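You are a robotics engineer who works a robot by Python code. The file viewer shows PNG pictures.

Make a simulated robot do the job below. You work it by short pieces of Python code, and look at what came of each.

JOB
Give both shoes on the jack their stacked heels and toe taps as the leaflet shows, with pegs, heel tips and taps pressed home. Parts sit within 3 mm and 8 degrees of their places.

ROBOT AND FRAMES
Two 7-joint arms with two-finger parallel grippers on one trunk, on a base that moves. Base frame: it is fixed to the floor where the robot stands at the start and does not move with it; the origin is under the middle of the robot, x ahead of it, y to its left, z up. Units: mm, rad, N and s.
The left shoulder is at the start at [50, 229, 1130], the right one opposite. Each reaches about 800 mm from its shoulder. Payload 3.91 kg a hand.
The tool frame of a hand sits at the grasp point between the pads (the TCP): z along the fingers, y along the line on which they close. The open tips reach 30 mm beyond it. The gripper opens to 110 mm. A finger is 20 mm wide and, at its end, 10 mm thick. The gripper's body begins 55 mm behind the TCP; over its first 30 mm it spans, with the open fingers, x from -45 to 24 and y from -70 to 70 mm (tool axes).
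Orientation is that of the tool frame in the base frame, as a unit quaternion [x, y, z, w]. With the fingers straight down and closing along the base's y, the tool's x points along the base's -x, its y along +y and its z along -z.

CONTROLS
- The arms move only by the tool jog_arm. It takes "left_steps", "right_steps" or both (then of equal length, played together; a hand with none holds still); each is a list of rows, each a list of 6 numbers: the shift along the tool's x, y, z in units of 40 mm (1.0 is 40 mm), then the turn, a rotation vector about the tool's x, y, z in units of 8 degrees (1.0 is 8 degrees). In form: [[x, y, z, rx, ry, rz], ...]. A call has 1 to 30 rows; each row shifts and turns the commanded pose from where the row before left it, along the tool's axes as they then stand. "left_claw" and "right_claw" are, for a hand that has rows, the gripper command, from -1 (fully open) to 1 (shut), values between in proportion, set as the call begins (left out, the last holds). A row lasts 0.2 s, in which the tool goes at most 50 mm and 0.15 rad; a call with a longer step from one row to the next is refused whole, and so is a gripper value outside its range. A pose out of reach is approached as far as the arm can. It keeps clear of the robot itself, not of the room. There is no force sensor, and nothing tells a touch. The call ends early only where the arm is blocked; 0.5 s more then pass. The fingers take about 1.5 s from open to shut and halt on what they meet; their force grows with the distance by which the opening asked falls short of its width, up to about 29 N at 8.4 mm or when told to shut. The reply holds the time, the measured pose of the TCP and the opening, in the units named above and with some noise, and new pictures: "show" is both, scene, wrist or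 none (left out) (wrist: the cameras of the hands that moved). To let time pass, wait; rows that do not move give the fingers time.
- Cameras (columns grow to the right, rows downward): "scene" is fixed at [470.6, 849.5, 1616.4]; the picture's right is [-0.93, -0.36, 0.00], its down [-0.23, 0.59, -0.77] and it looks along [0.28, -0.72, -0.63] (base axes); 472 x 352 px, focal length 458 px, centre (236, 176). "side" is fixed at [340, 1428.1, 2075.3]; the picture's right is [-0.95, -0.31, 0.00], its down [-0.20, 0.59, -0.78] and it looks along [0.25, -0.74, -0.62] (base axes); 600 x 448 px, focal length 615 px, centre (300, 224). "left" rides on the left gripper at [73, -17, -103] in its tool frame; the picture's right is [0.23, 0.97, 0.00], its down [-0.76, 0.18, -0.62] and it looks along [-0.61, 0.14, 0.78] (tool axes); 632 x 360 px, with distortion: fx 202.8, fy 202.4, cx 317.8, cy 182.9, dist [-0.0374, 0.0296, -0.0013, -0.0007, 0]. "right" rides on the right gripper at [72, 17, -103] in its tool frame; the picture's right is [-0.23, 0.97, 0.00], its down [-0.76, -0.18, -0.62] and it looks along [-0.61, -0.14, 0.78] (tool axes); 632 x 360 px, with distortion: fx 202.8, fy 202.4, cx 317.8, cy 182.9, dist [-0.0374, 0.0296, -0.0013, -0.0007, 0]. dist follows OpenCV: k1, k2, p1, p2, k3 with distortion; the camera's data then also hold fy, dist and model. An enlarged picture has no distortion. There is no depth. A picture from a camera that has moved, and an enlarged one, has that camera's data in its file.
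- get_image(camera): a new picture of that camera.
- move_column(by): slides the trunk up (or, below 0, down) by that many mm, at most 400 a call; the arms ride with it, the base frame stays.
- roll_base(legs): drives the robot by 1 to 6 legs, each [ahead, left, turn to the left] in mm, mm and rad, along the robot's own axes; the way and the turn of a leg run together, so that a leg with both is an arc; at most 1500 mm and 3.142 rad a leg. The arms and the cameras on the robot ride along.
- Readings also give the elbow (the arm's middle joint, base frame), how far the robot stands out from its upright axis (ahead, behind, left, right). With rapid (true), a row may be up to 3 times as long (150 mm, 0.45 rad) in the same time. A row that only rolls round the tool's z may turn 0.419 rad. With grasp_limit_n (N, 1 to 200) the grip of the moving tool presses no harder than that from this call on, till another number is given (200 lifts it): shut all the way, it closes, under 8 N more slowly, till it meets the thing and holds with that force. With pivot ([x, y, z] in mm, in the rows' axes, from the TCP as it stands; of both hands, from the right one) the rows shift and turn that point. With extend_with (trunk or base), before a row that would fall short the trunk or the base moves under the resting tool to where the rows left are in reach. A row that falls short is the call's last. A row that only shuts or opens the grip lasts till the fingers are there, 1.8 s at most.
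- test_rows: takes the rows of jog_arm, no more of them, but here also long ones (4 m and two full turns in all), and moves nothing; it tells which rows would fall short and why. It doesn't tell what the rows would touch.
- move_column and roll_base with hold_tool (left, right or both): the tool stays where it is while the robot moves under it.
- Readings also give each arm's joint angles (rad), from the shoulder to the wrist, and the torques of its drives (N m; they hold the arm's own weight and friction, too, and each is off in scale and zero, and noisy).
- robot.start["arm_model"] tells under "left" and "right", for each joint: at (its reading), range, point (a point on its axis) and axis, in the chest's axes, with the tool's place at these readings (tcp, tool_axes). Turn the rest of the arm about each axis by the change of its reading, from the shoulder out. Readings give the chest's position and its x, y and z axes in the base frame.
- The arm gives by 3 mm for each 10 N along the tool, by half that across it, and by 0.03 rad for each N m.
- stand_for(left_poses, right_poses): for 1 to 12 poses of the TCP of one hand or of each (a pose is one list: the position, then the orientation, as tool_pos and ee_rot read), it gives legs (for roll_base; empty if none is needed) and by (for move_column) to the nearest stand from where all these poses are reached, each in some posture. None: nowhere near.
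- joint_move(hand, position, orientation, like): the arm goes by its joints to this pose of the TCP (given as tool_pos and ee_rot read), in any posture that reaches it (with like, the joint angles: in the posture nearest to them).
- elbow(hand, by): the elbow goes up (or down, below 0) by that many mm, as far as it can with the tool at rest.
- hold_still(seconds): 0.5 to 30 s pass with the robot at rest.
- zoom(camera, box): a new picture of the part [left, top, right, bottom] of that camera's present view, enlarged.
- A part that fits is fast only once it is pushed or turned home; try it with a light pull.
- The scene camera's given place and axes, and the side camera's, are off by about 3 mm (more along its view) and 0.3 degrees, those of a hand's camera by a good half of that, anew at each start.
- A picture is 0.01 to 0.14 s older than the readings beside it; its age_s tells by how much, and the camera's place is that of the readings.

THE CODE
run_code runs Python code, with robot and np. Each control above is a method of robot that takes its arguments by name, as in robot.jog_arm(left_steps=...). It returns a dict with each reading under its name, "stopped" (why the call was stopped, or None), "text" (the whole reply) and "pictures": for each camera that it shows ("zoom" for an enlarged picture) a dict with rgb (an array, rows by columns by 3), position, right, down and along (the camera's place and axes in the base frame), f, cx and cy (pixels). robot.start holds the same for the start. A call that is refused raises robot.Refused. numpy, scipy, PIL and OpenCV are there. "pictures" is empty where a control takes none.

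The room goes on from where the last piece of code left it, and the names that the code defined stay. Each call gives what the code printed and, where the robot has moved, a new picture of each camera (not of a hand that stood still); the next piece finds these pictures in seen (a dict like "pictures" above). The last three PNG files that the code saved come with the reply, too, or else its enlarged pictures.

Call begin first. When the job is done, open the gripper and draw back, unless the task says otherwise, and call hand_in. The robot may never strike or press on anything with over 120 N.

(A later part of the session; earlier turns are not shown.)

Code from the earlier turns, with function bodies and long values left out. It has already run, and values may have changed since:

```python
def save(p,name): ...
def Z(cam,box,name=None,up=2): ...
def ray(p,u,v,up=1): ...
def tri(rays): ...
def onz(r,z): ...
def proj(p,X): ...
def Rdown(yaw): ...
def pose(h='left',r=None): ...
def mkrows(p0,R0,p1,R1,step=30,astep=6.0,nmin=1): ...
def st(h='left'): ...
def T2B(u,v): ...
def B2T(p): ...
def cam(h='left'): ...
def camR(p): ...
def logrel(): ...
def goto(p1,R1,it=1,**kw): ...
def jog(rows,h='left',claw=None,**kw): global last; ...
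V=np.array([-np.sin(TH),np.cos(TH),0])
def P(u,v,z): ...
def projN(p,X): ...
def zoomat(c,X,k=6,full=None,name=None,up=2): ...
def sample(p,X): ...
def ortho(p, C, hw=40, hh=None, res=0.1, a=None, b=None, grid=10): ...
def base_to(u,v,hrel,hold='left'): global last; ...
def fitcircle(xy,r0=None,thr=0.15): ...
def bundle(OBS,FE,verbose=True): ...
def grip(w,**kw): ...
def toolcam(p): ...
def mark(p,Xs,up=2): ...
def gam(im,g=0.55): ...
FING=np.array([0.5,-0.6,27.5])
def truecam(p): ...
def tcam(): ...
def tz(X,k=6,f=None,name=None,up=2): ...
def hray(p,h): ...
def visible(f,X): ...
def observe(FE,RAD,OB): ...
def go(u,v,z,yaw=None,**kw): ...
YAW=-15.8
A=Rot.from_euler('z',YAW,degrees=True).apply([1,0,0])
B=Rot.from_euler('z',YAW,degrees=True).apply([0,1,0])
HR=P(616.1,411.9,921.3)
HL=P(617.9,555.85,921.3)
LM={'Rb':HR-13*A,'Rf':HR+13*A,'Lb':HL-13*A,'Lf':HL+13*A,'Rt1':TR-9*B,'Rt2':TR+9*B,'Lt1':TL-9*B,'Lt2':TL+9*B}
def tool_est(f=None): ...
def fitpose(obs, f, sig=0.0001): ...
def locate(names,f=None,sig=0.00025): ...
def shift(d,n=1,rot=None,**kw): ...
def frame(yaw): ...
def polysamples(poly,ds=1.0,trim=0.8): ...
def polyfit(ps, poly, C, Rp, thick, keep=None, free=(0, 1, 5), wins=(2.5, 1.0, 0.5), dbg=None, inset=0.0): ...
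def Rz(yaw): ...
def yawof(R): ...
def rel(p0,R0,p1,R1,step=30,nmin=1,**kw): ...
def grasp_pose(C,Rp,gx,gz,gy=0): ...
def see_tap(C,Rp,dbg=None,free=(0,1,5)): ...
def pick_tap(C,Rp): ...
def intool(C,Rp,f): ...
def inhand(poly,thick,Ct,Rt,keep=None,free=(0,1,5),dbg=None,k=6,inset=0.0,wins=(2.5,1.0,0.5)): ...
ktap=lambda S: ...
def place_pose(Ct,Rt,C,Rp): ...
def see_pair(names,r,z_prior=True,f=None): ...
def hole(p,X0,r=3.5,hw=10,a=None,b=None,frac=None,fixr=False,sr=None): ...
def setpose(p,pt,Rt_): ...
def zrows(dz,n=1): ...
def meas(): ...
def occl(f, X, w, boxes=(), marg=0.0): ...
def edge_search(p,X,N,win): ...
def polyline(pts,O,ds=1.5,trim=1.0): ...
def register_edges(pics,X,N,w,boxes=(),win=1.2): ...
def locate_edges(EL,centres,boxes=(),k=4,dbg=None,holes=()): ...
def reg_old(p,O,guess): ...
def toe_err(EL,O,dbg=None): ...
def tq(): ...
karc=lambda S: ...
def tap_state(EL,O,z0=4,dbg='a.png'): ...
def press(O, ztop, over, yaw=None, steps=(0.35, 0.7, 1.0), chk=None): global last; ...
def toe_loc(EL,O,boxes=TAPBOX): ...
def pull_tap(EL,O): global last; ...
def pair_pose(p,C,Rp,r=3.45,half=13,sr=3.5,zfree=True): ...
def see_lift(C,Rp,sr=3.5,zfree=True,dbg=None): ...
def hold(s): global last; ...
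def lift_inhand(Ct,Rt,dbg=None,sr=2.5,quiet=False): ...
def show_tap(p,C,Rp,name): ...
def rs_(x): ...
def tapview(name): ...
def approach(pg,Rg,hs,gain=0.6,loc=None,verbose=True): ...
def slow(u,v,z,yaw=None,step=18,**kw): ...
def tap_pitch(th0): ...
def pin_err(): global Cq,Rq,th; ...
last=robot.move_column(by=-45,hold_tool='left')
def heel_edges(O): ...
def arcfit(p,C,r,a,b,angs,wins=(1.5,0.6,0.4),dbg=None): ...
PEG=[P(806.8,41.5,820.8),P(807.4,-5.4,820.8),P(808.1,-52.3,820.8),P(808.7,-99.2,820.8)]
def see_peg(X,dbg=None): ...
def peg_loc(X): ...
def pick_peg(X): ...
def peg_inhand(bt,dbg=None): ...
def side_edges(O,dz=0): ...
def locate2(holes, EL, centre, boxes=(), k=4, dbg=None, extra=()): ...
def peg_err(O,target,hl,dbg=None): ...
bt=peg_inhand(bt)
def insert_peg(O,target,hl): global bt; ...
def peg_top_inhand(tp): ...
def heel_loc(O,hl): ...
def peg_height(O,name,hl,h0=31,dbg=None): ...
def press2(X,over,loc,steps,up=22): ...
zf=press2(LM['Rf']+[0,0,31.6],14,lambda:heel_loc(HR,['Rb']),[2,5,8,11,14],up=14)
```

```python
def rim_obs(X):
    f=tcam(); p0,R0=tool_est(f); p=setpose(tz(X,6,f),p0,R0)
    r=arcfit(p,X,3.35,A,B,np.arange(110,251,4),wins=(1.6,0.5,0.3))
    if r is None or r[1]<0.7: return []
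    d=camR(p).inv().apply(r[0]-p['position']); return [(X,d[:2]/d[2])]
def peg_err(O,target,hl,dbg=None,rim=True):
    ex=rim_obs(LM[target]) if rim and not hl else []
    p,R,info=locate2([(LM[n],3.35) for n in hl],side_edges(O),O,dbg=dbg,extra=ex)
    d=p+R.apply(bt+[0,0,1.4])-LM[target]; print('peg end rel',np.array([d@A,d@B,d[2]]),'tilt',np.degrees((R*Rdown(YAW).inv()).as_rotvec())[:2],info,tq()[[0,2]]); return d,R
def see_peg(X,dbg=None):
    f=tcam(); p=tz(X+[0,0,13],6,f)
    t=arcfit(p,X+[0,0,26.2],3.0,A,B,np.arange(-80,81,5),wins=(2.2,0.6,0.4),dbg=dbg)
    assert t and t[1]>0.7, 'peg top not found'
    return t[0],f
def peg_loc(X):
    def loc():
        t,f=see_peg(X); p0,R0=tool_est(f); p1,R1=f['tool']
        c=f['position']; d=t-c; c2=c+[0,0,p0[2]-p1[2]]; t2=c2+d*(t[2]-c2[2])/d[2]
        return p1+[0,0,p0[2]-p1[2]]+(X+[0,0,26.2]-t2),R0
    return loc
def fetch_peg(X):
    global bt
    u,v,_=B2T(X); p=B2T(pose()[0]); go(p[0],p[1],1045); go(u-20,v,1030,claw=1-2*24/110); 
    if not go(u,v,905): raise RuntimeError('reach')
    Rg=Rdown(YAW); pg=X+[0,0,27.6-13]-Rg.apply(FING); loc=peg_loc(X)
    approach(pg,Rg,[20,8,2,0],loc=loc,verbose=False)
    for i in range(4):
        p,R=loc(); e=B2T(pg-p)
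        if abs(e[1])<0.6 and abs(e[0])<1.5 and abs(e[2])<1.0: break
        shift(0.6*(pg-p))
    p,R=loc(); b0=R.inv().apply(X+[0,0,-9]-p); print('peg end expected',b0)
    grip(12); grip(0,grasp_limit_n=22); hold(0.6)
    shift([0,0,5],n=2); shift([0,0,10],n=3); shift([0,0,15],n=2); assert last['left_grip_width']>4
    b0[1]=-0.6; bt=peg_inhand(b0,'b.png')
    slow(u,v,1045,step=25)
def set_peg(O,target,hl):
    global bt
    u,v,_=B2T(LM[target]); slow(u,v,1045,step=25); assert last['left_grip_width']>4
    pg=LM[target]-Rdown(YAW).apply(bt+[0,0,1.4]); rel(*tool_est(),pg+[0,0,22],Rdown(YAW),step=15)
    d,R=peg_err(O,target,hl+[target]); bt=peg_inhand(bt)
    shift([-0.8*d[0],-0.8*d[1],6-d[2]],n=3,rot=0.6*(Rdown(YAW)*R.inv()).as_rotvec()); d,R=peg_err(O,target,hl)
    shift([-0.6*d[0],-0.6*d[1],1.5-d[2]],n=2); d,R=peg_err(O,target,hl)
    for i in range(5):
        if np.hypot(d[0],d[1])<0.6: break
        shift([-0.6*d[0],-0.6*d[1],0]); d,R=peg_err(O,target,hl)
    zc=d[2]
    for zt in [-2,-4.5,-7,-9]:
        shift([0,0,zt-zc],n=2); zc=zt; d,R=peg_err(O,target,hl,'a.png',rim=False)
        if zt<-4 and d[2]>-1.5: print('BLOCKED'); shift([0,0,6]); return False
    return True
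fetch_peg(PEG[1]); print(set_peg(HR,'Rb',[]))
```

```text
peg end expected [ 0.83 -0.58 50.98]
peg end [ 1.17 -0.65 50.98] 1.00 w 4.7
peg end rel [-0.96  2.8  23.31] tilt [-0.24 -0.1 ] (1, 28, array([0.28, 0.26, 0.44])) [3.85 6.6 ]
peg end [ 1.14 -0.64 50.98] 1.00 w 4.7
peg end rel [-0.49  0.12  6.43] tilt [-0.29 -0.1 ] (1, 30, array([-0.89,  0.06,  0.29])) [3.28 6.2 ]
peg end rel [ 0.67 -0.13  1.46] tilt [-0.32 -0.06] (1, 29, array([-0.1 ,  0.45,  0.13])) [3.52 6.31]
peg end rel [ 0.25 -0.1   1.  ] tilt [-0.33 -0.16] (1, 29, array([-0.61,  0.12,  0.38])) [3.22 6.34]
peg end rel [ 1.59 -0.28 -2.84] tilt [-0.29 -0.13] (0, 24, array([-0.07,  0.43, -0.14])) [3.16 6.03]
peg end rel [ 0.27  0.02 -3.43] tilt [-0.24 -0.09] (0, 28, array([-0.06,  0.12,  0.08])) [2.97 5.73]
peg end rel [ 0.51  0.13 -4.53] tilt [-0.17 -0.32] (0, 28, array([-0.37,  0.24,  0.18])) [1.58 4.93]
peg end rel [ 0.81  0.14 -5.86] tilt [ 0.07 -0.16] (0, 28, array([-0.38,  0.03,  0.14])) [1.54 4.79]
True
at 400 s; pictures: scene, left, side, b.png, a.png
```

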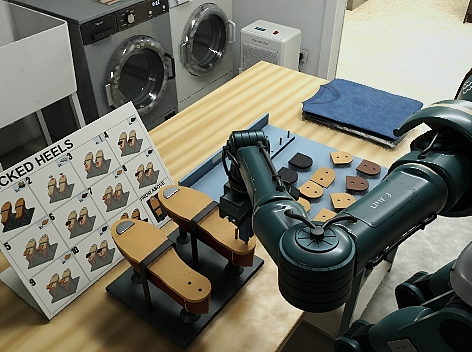

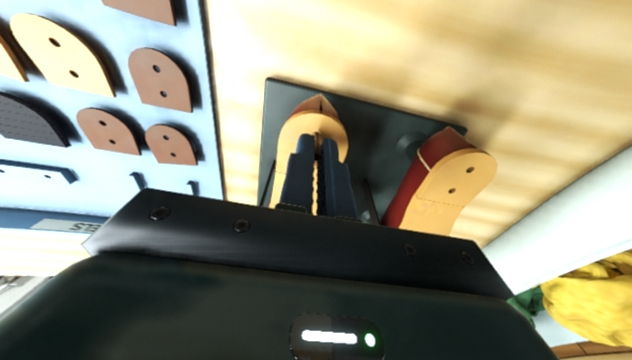

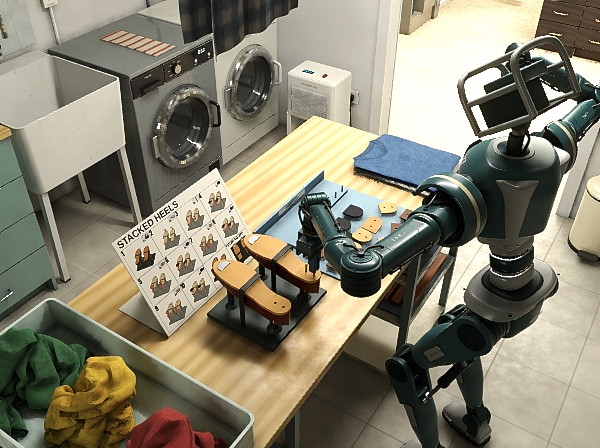

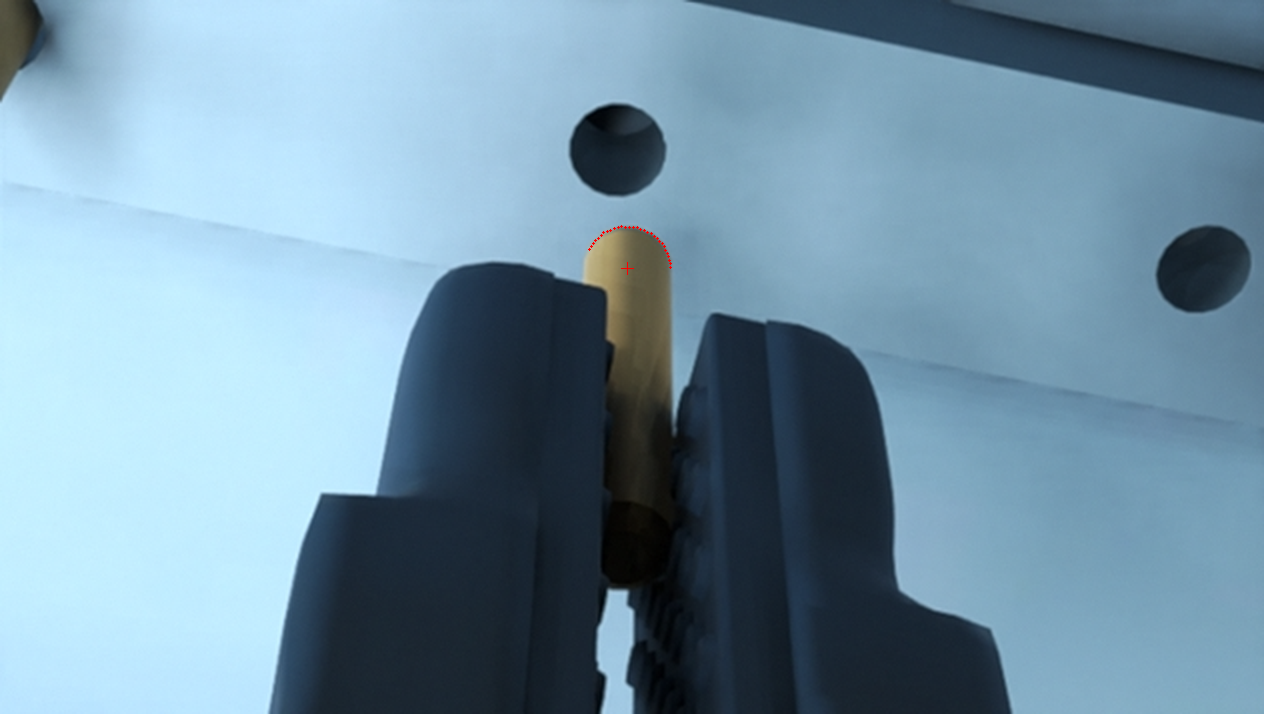

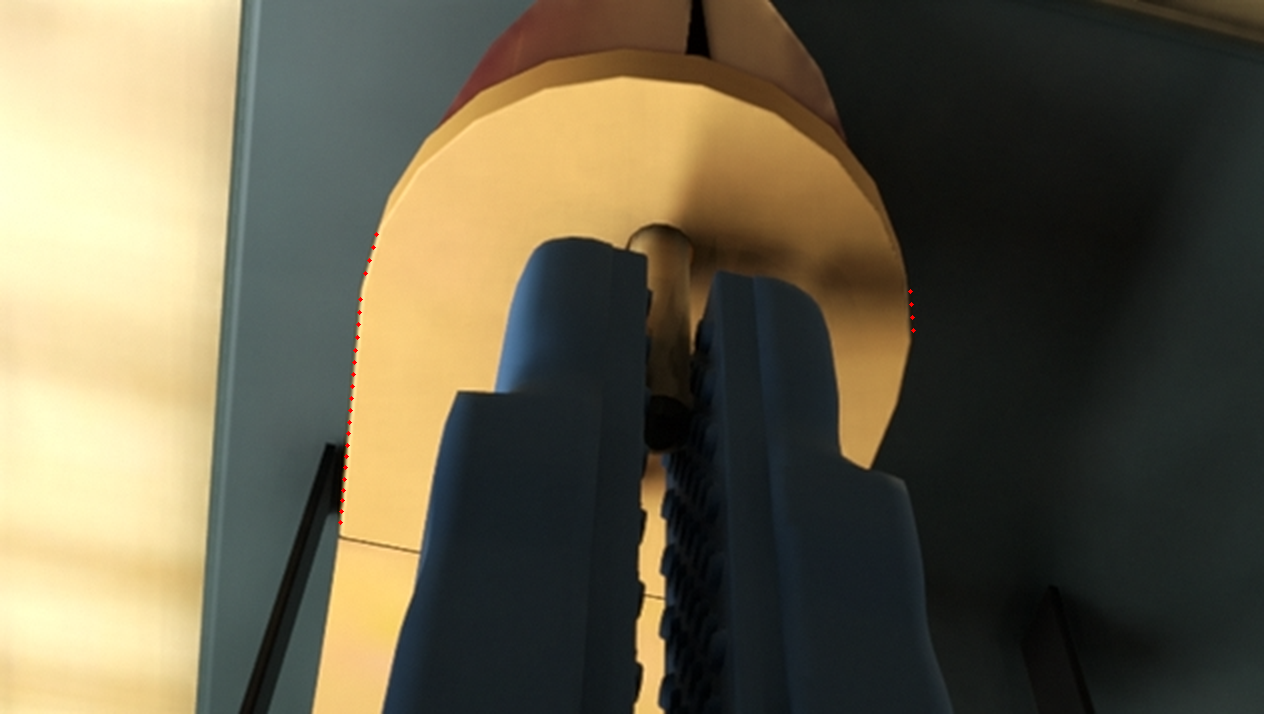

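```python
def heel_loc(O,hl,rims=()):
    ex=[o for n in rims for o in rim_obs(LM[n])]
    p,R,info=locate2([(LM[n],3.35) for n in hl],side_edges(O),O,extra=ex); return p,R
def peg_height(O,name,hl,h0=31,dbg=None,rims=()):
    p,R=heel_loc(O,hl,rims); pic=setpose(tz(LM[name]+[0,0,16],6),p,R); best=None
    for hh in (h0,h0-3,h0+3):
        t=arcfit(pic,LM[name]+[0,0,hh],3.0,A,B,np.arange(-80,81,5),wins=(1.2,0.5,0.3))
        if t and (best is None or t[1]>best[1]): best=t
    c=pic['position']; d=best[0]-c; X=c+d*((LM[name]-c)@A)/(d@A)
    if dbg: save(mark(pic,[X,LM[name]]),dbg)
    print(name,'shoulder height %.2f'%(X[2]-O[2]),'side %.2f'%((X-LM[name])@B),'fit %.2f'%best[1]); return X[2]-O[2]
def finish_peg(O,name,hl):
    shift([0,0,3],n=2); grip(24); shift([0,0,22],n=4)
    rims=[] if hl else [name]
    h=peg_height(O,name,hl,31,rims=rims); assert 28<h<35
    grip(0,grasp_limit_n=200)
    zf=press2(LM[name]+[0,0,32.5],15,lambda:heel_loc(O,hl),[3,7,11,15],up=14); print('fingertip %.2f'%(zf-921.3))
    grip(24); return peg_height(O,name,hl,27,dbg='a.png',rims=rims)
finish_peg(HR,'Rb',[]); peg_height(HR,'Rf',[],27,rims=['Rb'])
```

```text
Rb shoulder height 32.59 side 0.22 fit 1.00
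start [ 0.19 -0.31  1.66]
cmd -3.0 tip rel [1.28 0.51 1.66] dq [-2.07 -1.55 -2.31] w 0.0
cmd -7.0 tip rel [ 2.06  0.68 -2.31] dq [-1.99 -1.31 -2.19] w 0.0
cmd -11.0 tip rel [ 1.47 -0.18 -3.45] dq [-3.59 -1.72 -3.88] w 0.0
cmd -15.0 tip rel [ 2.1  -0.12 -4.03] dq [-5.85 -2.09 -6.28] w 0.0
held at z 949.76
fingertip 28.46
Rb shoulder height 29.63 side 0.26 fit 1.00
Rf shoulder height 27.84 side -0.19 fit 0.88
at 411 s; pictures: scene, left, side, a.png
```

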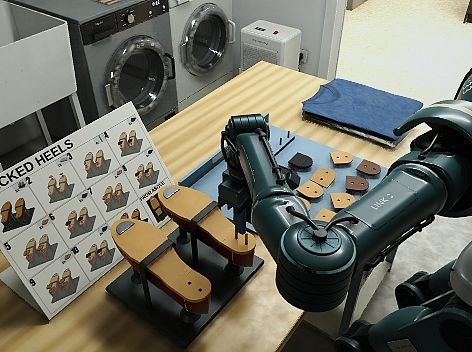

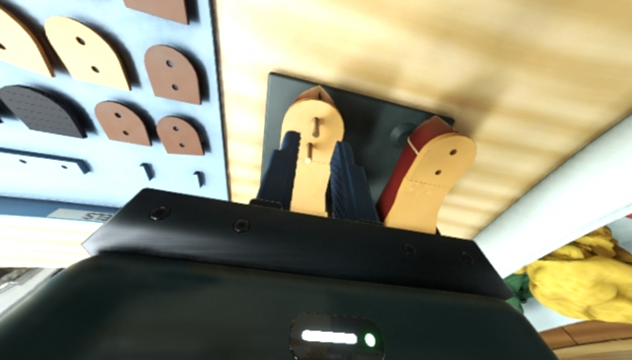

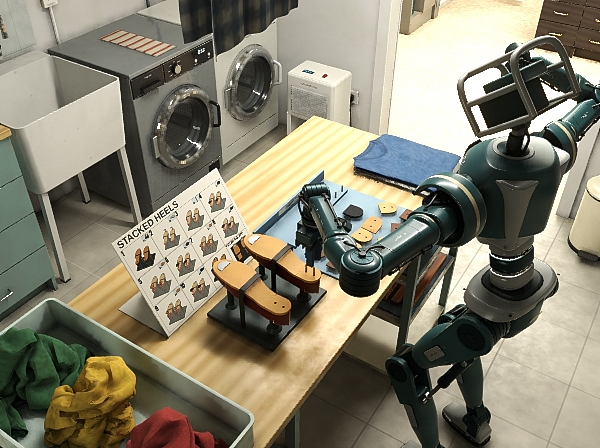

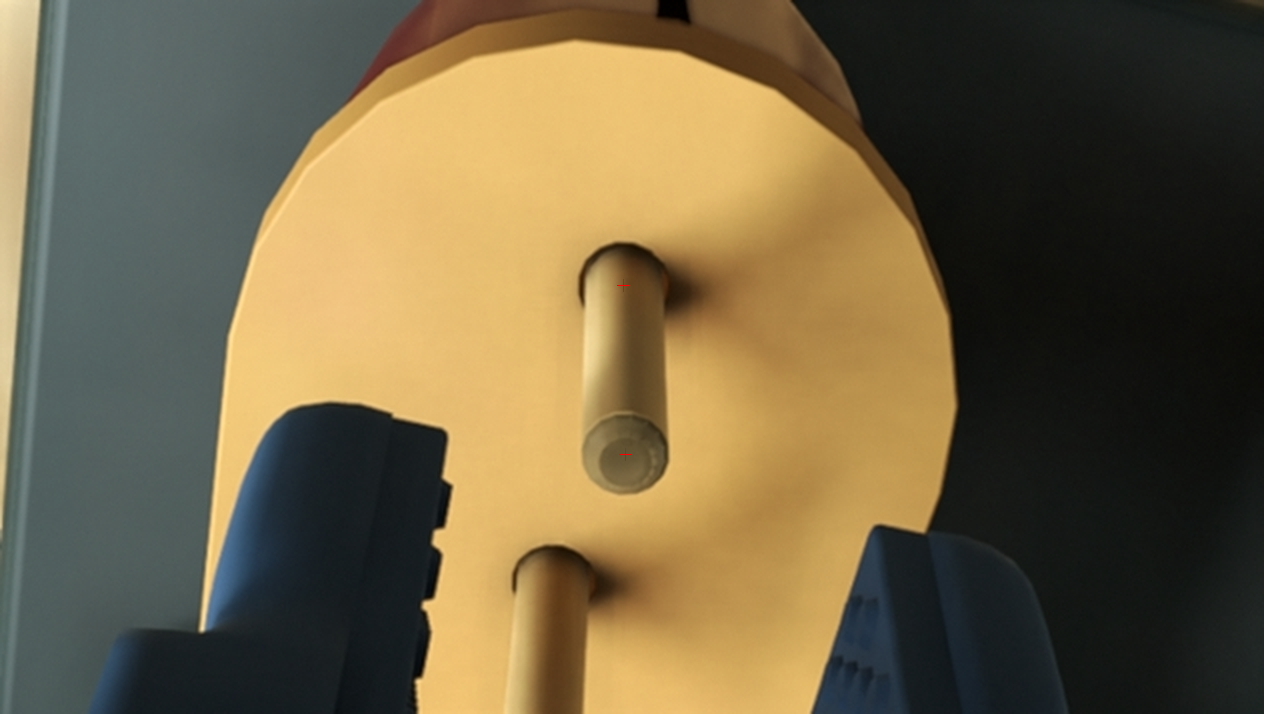

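```python
def top_circle(p,X,h=27.8):
    # silhouette half of the peg's shoulder circle, whatever the view direction
    d=X-p['position']; az=np.degrees(np.arctan2(d@B,d@A)); best=None
    for hh in (h,h-2,h+2):
        t=arcfit(p,X+[0,0,hh],3.0,A,B,az+np.arange(-80,81,5),wins=(1.2,0.5,0.3))
        if t and (best is None or t[1]>best[1]): best=t
    r=arcfit(p,X,3.35,A,B,az+np.arange(110,251,4),wins=(1.6,0.5,0.3))
    return best,r
def survey_pegs(O,names,views):
    rays={n:[] for n in names}
    for (da,db,z,yaw) in views:
        u,v,_=B2T(O+da*A+db*B); go(u,v,z,yaw); f=tcam(); p=tz(O+[0,0,14],4.5,f)
        for n in names:
            t,r=top_circle(p,LM[n])
            if t is None or r is None or t[1]<0.7 or r[1]<0.6: print(n,'miss',da,db,yaw); continue
            off=LM[n]-r[0]; o=p['position']+off; d=t[0]+off-o; rays[n].append((o,d/np.linalg.norm(d)))
    out={}
    for n in names:
        X,e=tri(rays[n]); d=X-LM[n]; print(n,'top rel',np.array([d@A,d@B,d[2]]),e); out[n]=X
    save(p,'a.png'); return out
grip(110)
PT=survey_pegs(HR,['Rb','Rf'],[(0,0,1005,YAW),(45,0,1005,YAW),(0,0,1005,YAW+45),(0,0,1005,YAW+85),(0,0,1005,YAW-45),(0,0,1005,YAW-85)])
go(616,412,1030)
```

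```text
Rb miss 0 0 69.2
Rf miss 0 0 69.2
Rb top rel [ 0.33  0.16 28.83] [0.21 0.05 0.13 0.16 0.17]
Rf top rel [-0.61 -0.25 29.2 ] [0.05 0.07 0.05 0.15 0.1 ]
at 427 s; pictures: scene, left, side, a.png
```

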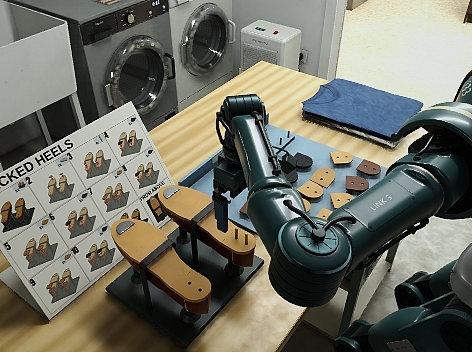

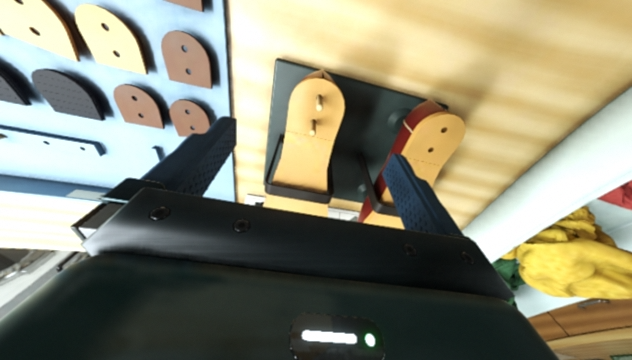

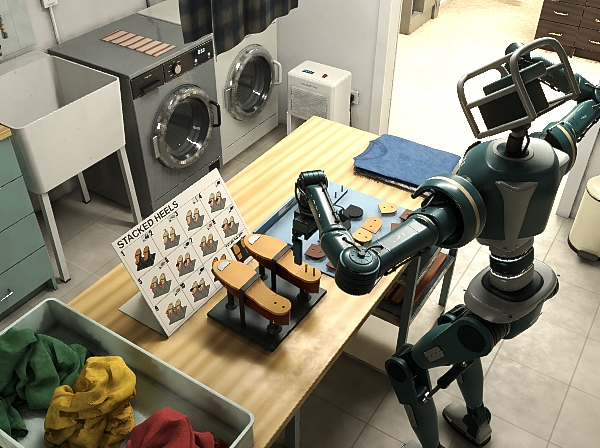

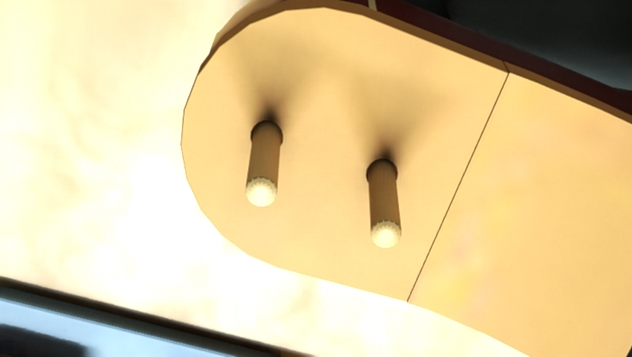

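```python
def arc_heel_loc(O,names):
    f=tcam(); p0,R0=tool_est(f); obs=[]
    p=setpose(tz(O,5,f),p0,R0)
    for n in names:
        X=LM[n]; d=X-p['position']; az=np.degrees(np.arctan2(d@B,d@A))
        r=arcfit(p,X,3.35,A,B,az+np.arange(110,251,4),wins=(1.6,0.5,0.3))
        if r and r[1]>0.7 and not occl(p,X-3*d/np.linalg.norm(d),last['left_grip_width'],(),-1.0)[0]:
            dd=camR(p).inv().apply(r[0]-p['position']); obs.append((X,dd[:2]/dd[2]))
    p_,R_,x,e=fitpose(obs,f,0.0004); return p_,R_
def side_tops(O,names):
    p0,R0=arc_heel_loc(O,names); p=setpose(tz(O+[0,0,14],6),p0,R0); out=[]
    for n in names:
        t,r=top_circle(p,LM[n],29); out.append((t[0]-r[0])@A if t and r else np.nan)
        if t and r:
            c=p['position']; d=t[0]-c; X=c+d*(O[2]+29-c[2])/d[2]; out[-1]=(X-r[0])@A
    print('lean along the shoe',np.array(out)); return p
R90=Rdown(YAW-90)
go(616,412,1030,YAW-90); go(620,412,1000,YAW-90); save(side_tops(HR,['Rb','Rf']),'a.png')
grip(14)
pg=LM['Rf']+[0,0,14]-R90.apply(FING); loc=lambda:arc_heel_loc(HR,['Rb','Rf'])
approach(pg,R90,[26,20,10,0],loc=loc)
Z('left',[270,100,370,165],'b.png')
```

```text
lean along the shoe [ 0.33 -0.51]
h 26 [ 0.36 -0.58 26.96] [4.51 6.62]
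h 20 [-0.08  0.21 20.21] [4.5  6.64]
h 10 [-0.83 -0.14  9.03] [4.27 6.63]
h 0 [0.28 0.48 0.11] [4.14 6.54]
at 436 s; pictures: scene, left, side, a.png, b.png
```

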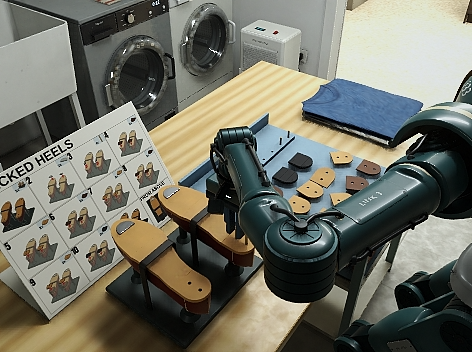

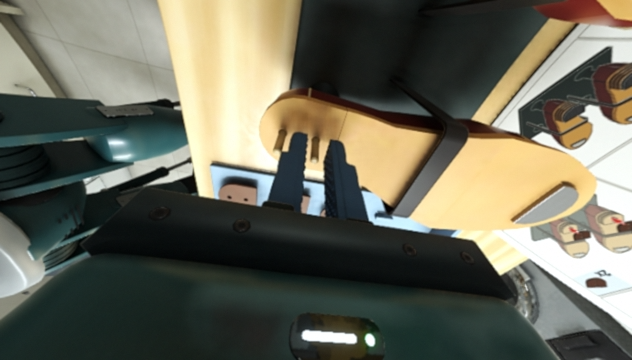

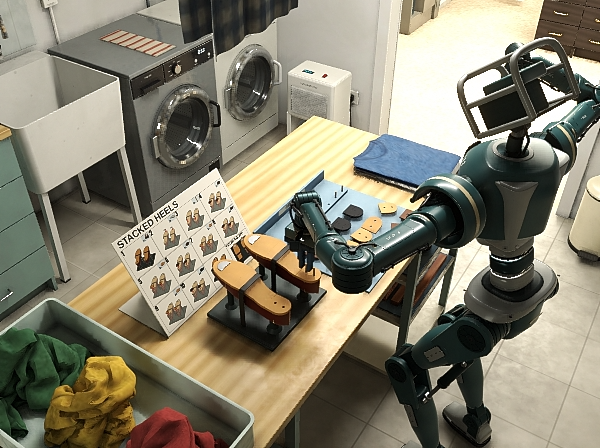

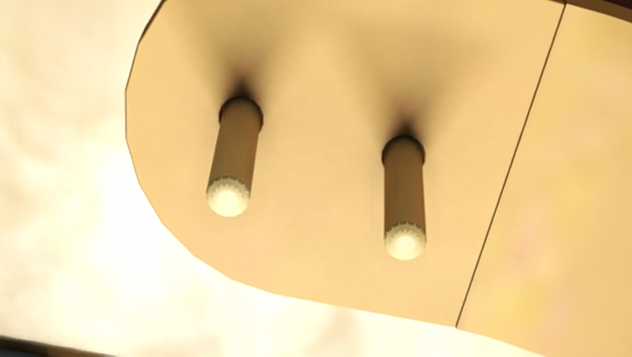

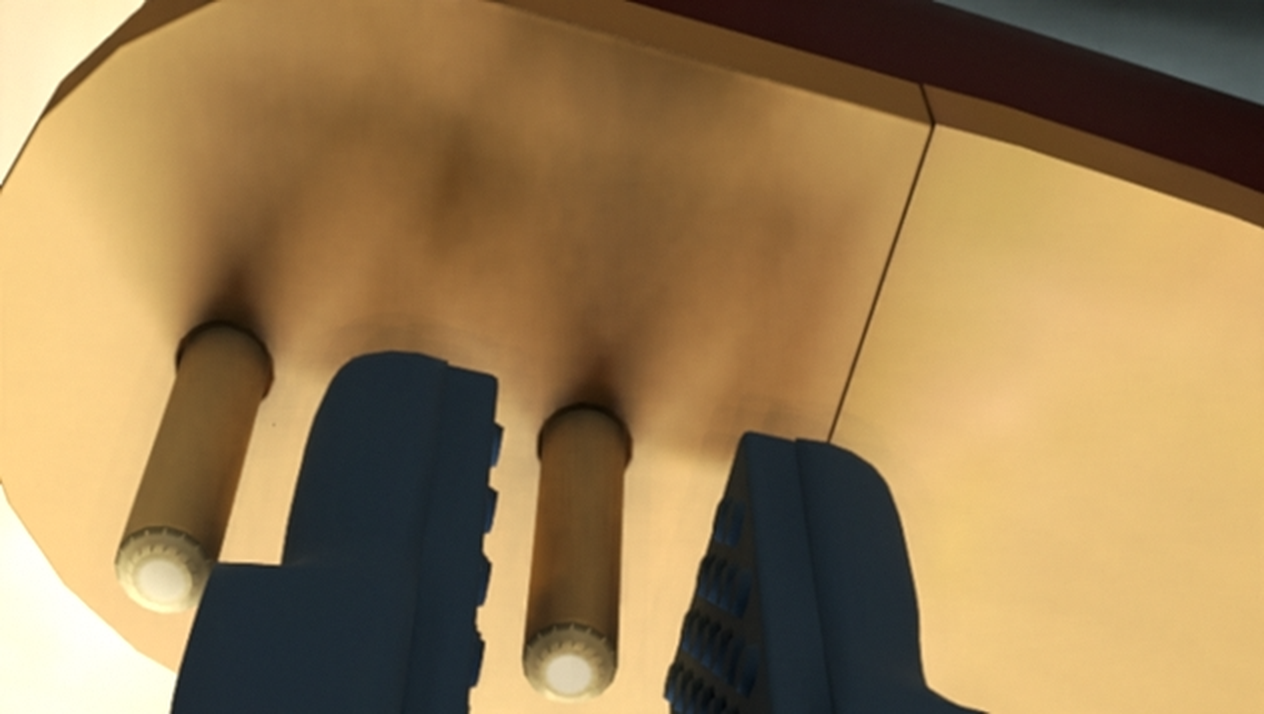

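```python
print(grip(0,grasp_limit_n=10)); hold(0.7); t0=tq(); print(B2T(loc()[0]-pg))
shift(1.2*A,n=2); hold(0.5); print(B2T(loc()[0]-pg),tq()-t0)
shift([0,0,3],n=2); print(B2T(loc()[0]-pg),tq()-t0)
shift([0,0,3],n=2); print(B2T(loc()[0]-pg),tq()-t0)
print(grip(14)); shift([0,0,16],n=3); grip(70); go(620,412,1000,YAW-90); save(side_tops(HR,['Rb','Rf']),'a.png')
```

```text
4.9
[0.27 0.17 0.17]
[2.41 1.08 0.24] [ 0.65 -0.71  0.66 -0.26 -0.27  0.51  0.01]
[3.22 0.29 0.31] [ 2.54  0.12  2.37 -0.45 -0.36  0.45  0.  ]
[2.6  0.72 5.09] [ 2.07  0.77  1.89  0.04 -0.1   0.23  0.01]
14.3
lean along the shoe [0.3  0.74]
at 444 s; pictures: scene, left, side, a.png
```

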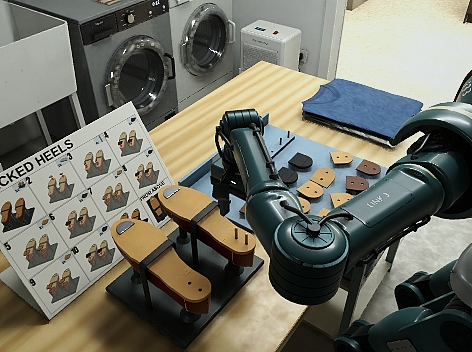

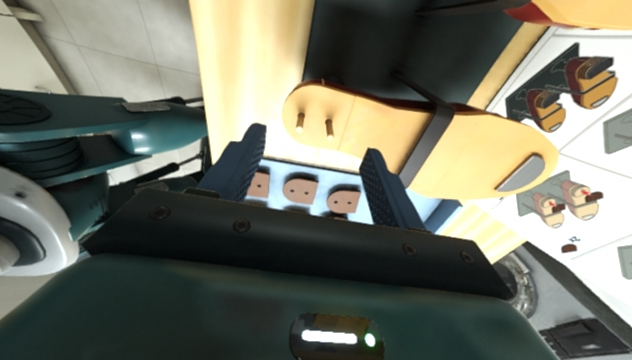

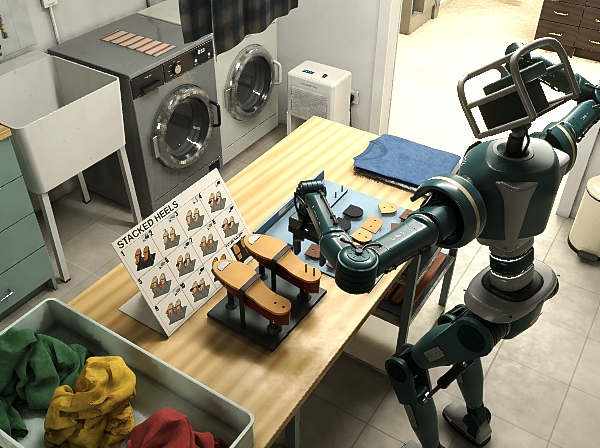

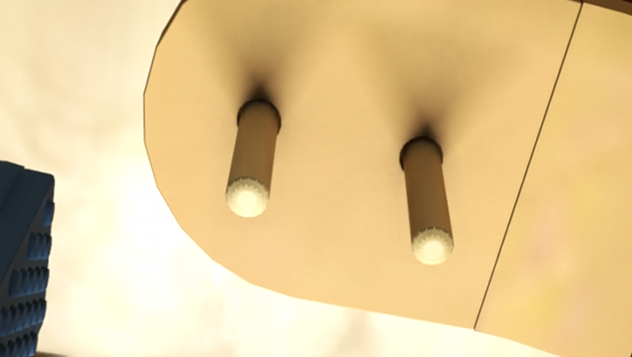

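```python
go(620,412,1020,YAW-90); go(629,412,1010); grip(0,grasp_limit_n=200)
zf=press2(LM['Rf']+[0,0,34],17,lambda:heel_loc(HR,[],['Rb']),[1,4,8,12,17],up=16); print('fingertip %.2f'%(zf-921.3))
grip(110)
PT=survey_pegs(HR,['Rb','Rf'],[(0,0,1005,YAW),(45,0,1005,YAW),(0,0,1005,YAW-45),(0,0,1005,YAW-85)])
go(616,412,1030)
```

```text
start [-0.01 -0.4   2.71]
cmd -1.0 tip rel [ 0.41 -0.11 -1.07] dq [0.22 0.08 0.16] w 0.0
cmd -4.0 tip rel [ 0.21 -0.12 -3.41] dq [ 0.21 -0.84  0.26] w 0.0
cmd -8.0 tip rel [ 0.8  -0.56 -4.06] dq [-1.91 -0.93 -2.1 ] w 0.0
cmd -12.0 tip rel [ 0.65  0.08 -4.5 ] dq [-3.81 -1.67 -3.96] w 0.0
cmd -17.0 tip rel [ 1.14 -1.2  -5.21] dq [-6.45 -2.42 -6.61] w 0.0
held at z 950.09
fingertip 28.79
Rf miss 0 0 -15.8
Rf miss 0 0 -100.8
Rb top rel [ 0.16  0.05 28.99] [0.15 0.14 0.06 0.01]
Rf top rel [ 0.83 -0.51 28.54] [0.02 0.02]
at 468 s; pictures: scene, left, side, a.png
```

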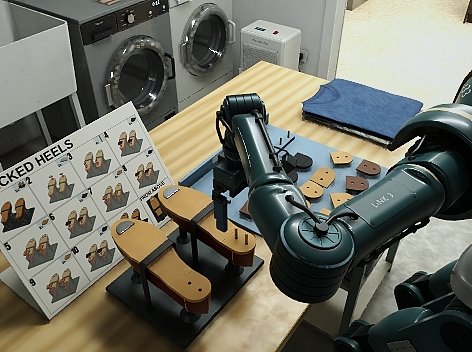

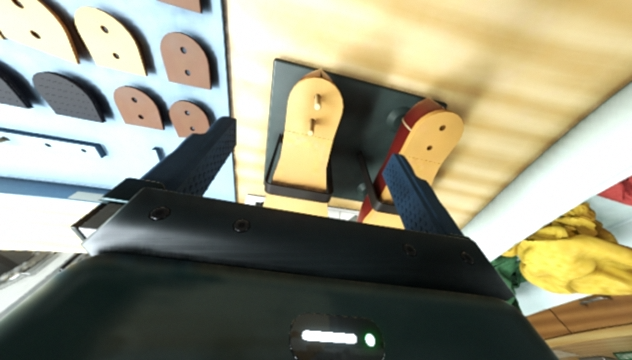

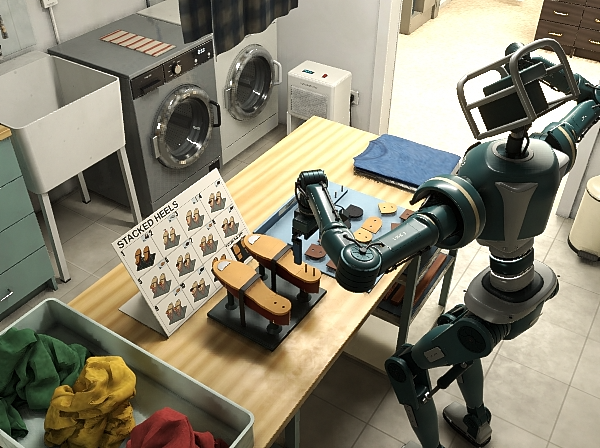

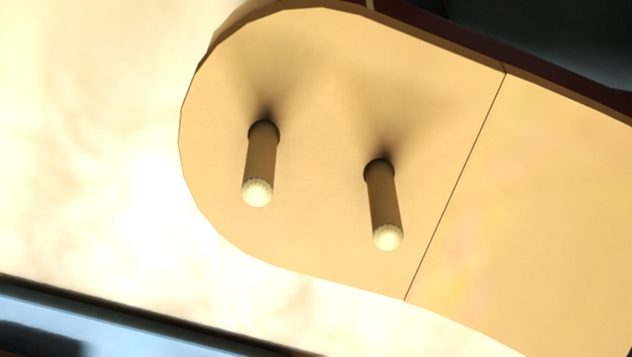

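```python
go(660,200,1045)
base_to(203,80,-31)
p,R=pose()
for tgt in [(808.7,-99,862),(808,-52,862),(618,556,960),(618,556,1045)]:
    print(tgt,robot.test_rows(left_steps=mkrows(p,R,P(*tgt),Rdown(YAW),step=60))['text'])
```

```text
base [205.12  77.53] -31.18039828754436 None []
left [ 689.4   26.  1044.9] [0.136, 0.991, -0.003, 0.002] w 110.0 q [1.288, 1.475, -1.079, 2.248, 1.681, -1.747, 1.307] elb [670.8, 320.9, 1177.9] chest [218.0, 22.1, 1183.1]
(808.7, -99, 862) every row is in reach
(808, -52, 862) every row is in reach
(618, 556, 960) every row is in reach
(618, 556, 1045) every row is in reach
at 474 s; pictures: scene, right, left, side
```

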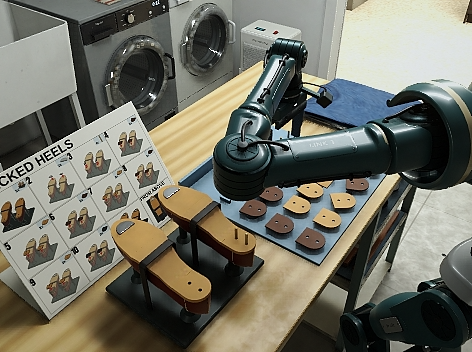

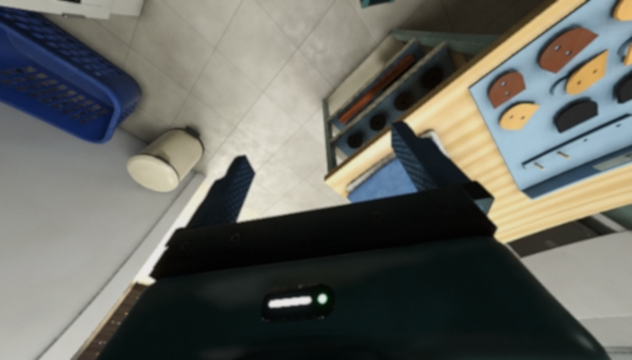

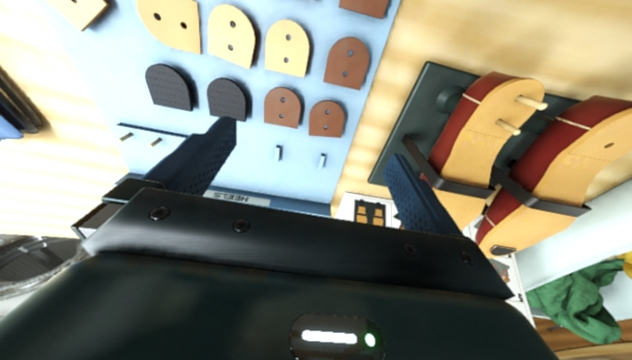

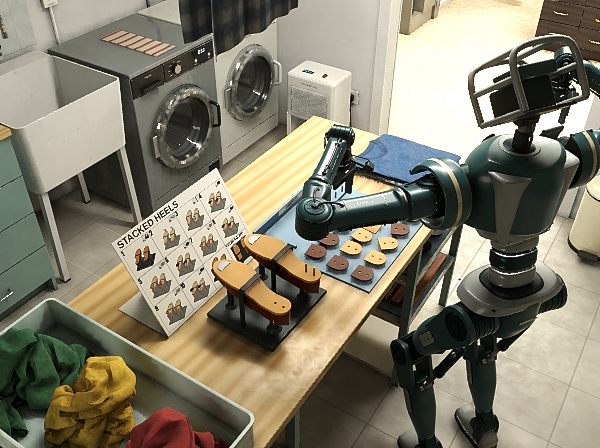

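```python
def jog(rows,h='left',claw=None,**kw):
    global last
    for i in range(0,len(rows),30):
        a={h+'_steps':rows[i:i+30]}
        if claw is not None: a[h+'_claw']=float(claw)
        last=robot.jog_arm(**a,**kw)
        bad=[k for k in last if 'out of reach' in k]
        if last['stopped'] or bad: raise RuntimeError('STOPPED %s %s'%(last['stopped'],[(k,last[k]) for k in bad]))
    return True
fetch_peg(PEG[2]); ok=set_peg(HL,'Lf',['Lb']); print(ok); st()
```

```text
peg end expected [ 0.37 -0.35 50.37]
peg end [ 1.22 -0.61 50.37] 1.00 w 4.7
peg end rel [ 0.8  -0.86 21.96] tilt [0.15 0.19] (2, 48, array([-0.02,  0.2 , -0.18])) [-2.49  6.97]
peg end [ 1.21 -0.64 50.37] 0.97 w 4.7
peg end rel [-1.04 -0.3   6.8 ] tilt [0.17 0.21] (1, 46, array([-1.13,  0.39,  0.63])) [-2.48  7.2 ]
peg end rel [0.02 0.38 1.61] tilt [0.12 0.07] (1, 45, array([-0.87,  0.37,  0.46])) [-2.36  6.95]
peg end rel [-0.09  0.54 -1.91] tilt [0.15 0.24] (1, 44, array([-0.77,  0.98,  0.58])) [-2.75  6.79]
peg end rel [ 0.08  0.3  -3.15] tilt [0.12 0.08] (1, 43, array([-0.45,  1.01,  0.82])) [-3.06  6.13]
peg end rel [ 0.07  0.22 -4.41] tilt [0.06 0.05] (1, 43, array([-0.87,  1.13,  0.49])) [-3.13  5.33]
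peg end rel [ 0.06  0.23 -5.47] tilt [0.19 0.07] (1, 43, array([-0.91,  0.18,  0.2 ])) [-3.15  4.94]
True
left [755.7 373.4 966.8] [0.137, 0.991, 0.002, -0.001] w 4.7 q [1.382, 2.271, -1.63, 1.803, 1.642, -1.346, 0.051] elb [472.8, 448.5, 1223.0] chest [216.2, 21.5, 1188.8]
at 499 s; pictures: scene, left, side, b.png, a.png
```

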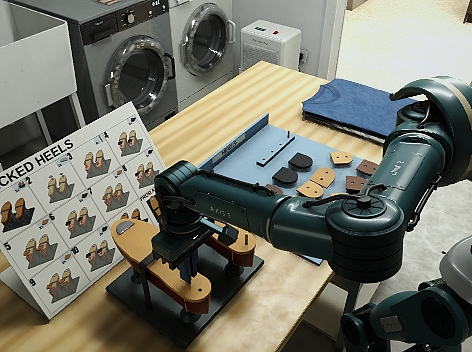

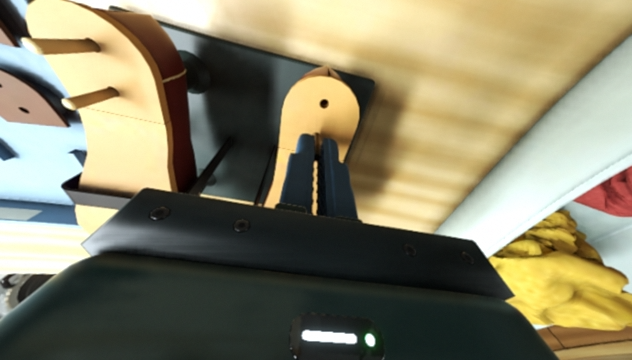

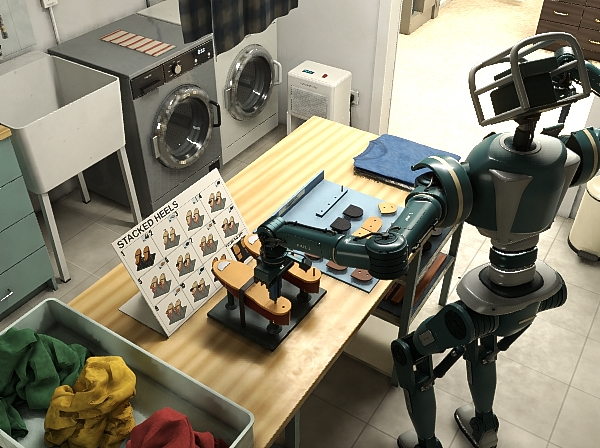

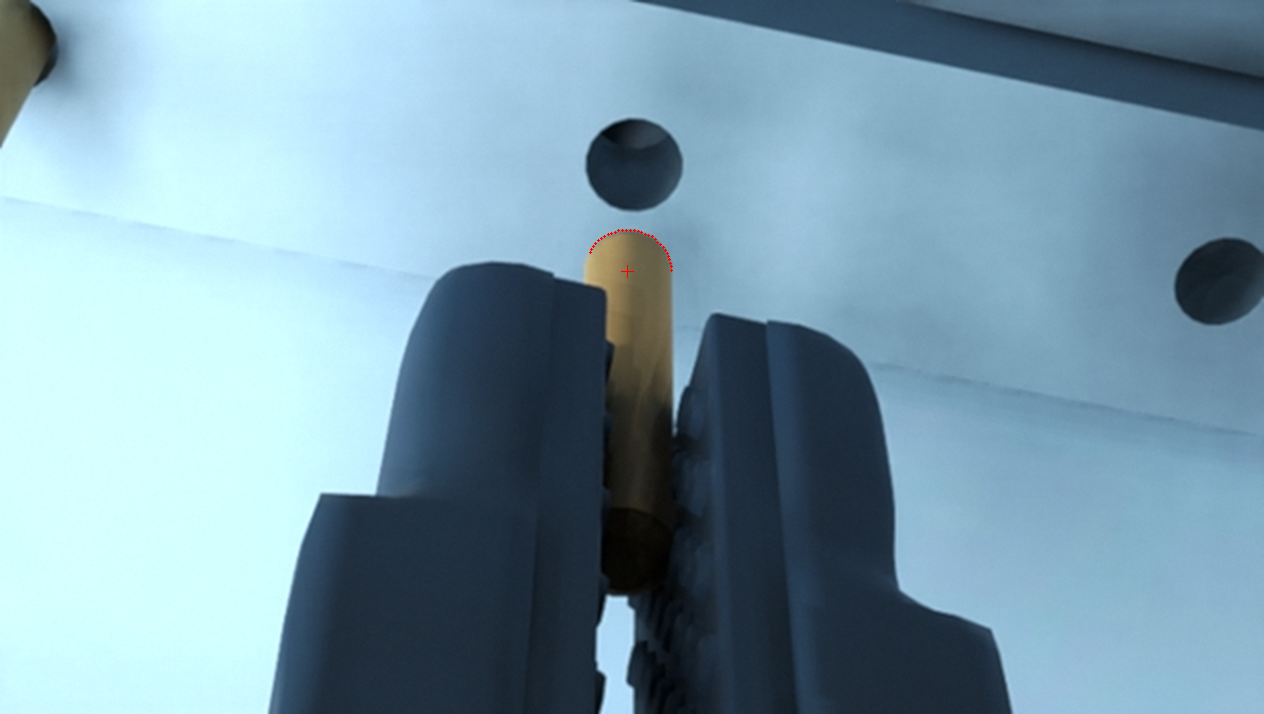

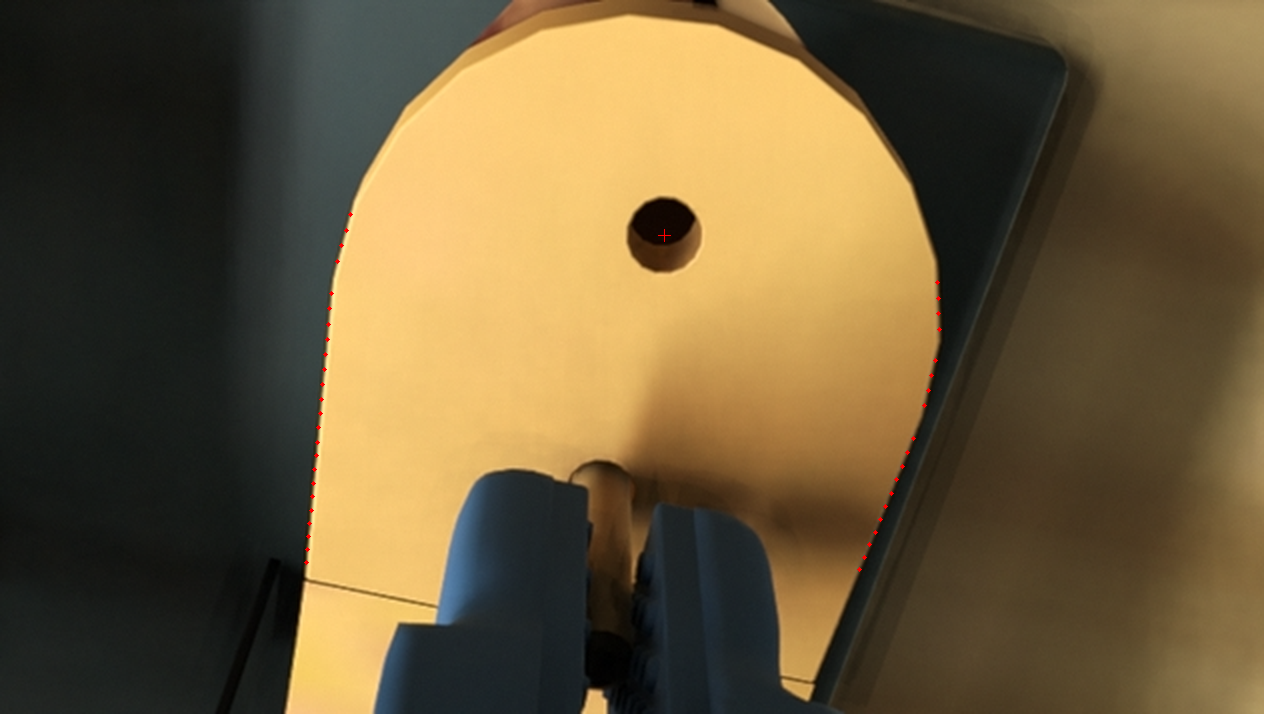

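```python
finish_peg(HL,'Lf',['Lb'])
fetch_peg(PEG[3]); ok=set_peg(HL,'Lb',[]); print(ok)
```

```text
Lf shoulder height 32.60 side 0.16 fit 1.00
start [-0.02  0.42  2.27]
cmd -3.0 tip rel [-0.45  1.02  1.18] dq [-0.67 -1.13 -2.31] w 0.1
cmd -7.0 tip rel [-0.19  0.83 -2.53] dq [-0.57 -1.02 -2.24] w 0.1
cmd -11.0 tip rel [ 1.17  0.65 -3.24] dq [-1.4  -1.22 -4.74] w 0.1
cmd -15.0 tip rel [ 1.52 -0.14 -3.78] dq [-2.1  -1.37 -7.45] w 0.1
held at z 949.93
fingertip 28.63
Lf shoulder height 29.51 side -0.01 fit 0.82
Traceback (most recent call last):
  File "code73", line 27, in fetch_peg
    approach(pg,Rg,[20,8,2,0],loc=loc,verbose=False)
    ~~~~~~~~^^^^^^^^^^^^^^^^^^^^^^^^^^^^^^^^^^^^^^^^
  File "code56", line 6, in approach
    p,R=loc(); e=pg-p; g=1.0 if np.hypot(e[0],e[1])>2.5 else gain
        ~~~^^
  File "code73", line 18, in loc
    t,f=see_peg(X); p0,R0=tool_est(f); p1,R1=f['tool']
        ~~~~~~~^^^
  File "code73", line 14, in see_peg
    assert t and t[1]>0.7, 'peg top not found'
           ^^^^^^^^^^^^^^
AssertionError: peg top not found
at 517 s; pictures: scene, left, side, a.png
```

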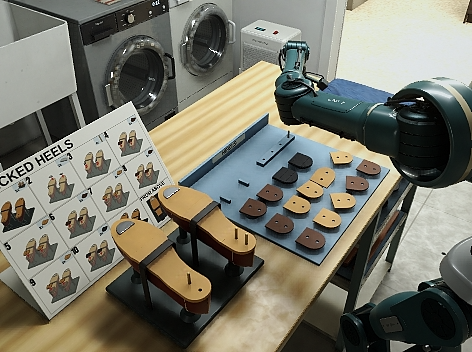

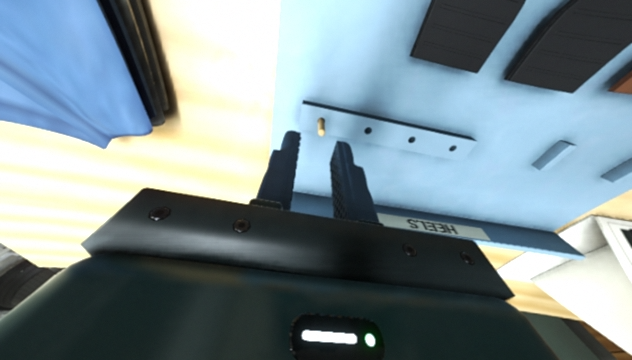

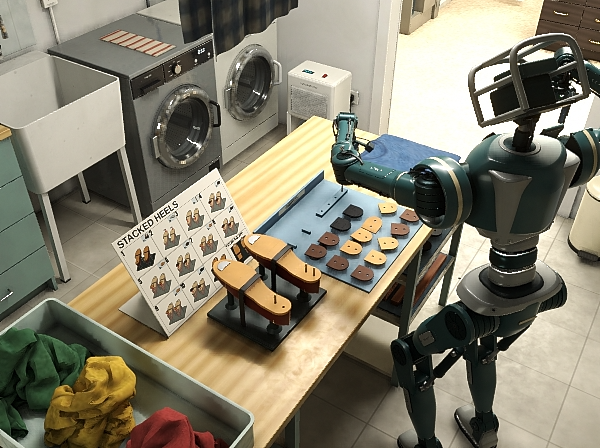

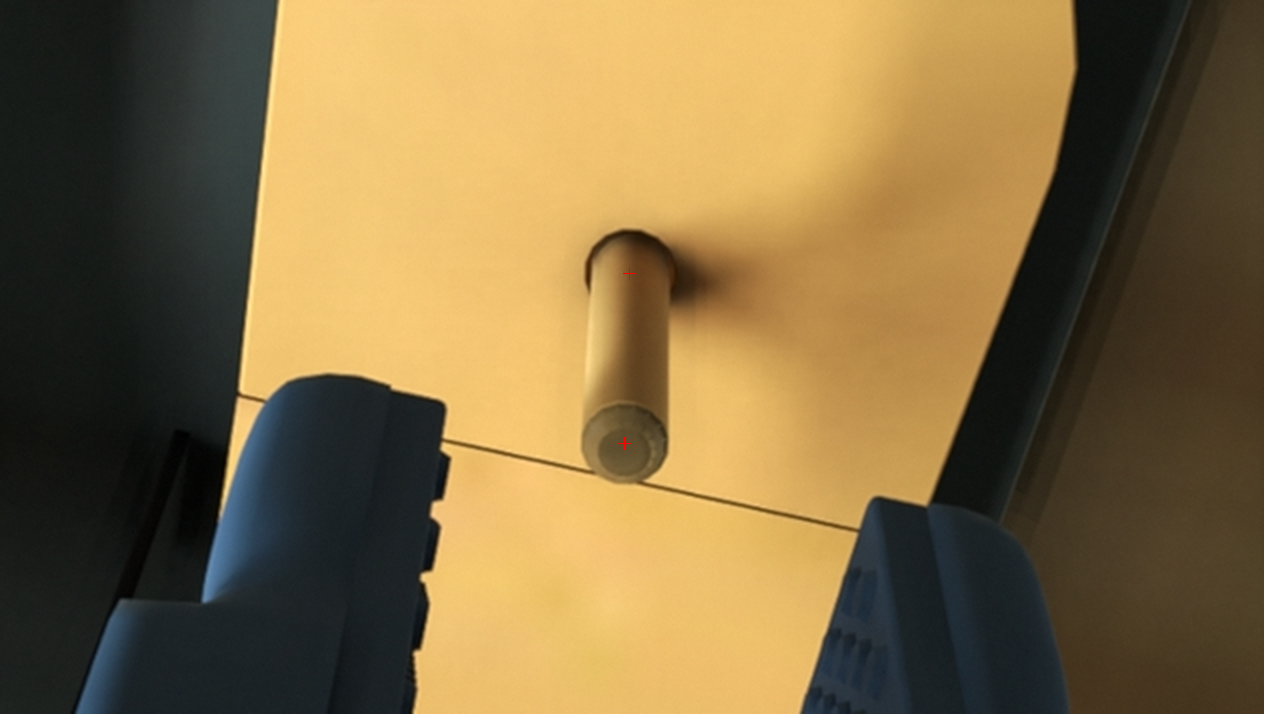

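```python
f=tcam(); p=tz(PEG[3]+[0,0,13],6,f); save(mark(p,[PEG[3],PEG[3]+[0,0,26.2]]),'a.png'); st()
for dv in (0,2,4):
    t=arcfit(p,PEG[3]+[0,0,26.2]+dv*V,3.0,A,B,np.arange(-80,81,5),wins=(2.2,0.6,0.4)); print(None if t is None else (B2T(t[0]),t[1]))
```

```text
left [ 753.6 -305.1  904.1] [0.137, 0.991, -0.002, 0.0] w 23.8 q [1.312, 0.304, -1.346, 0.878, 1.288, -1.522, 1.086] elb [673.2, -15.3, 1113.8] chest [218.6, 22.8, 1186.3]
(array([ 806.6 , -100.28,  847.  ]), np.float64(0.48484848484848486))
(array([809.01, -95.19, 847.  ]), np.float64(1.0))
(array([809.01, -95.19, 847.  ]), np.float64(1.0))
at 517 s; pictures: a.png
```

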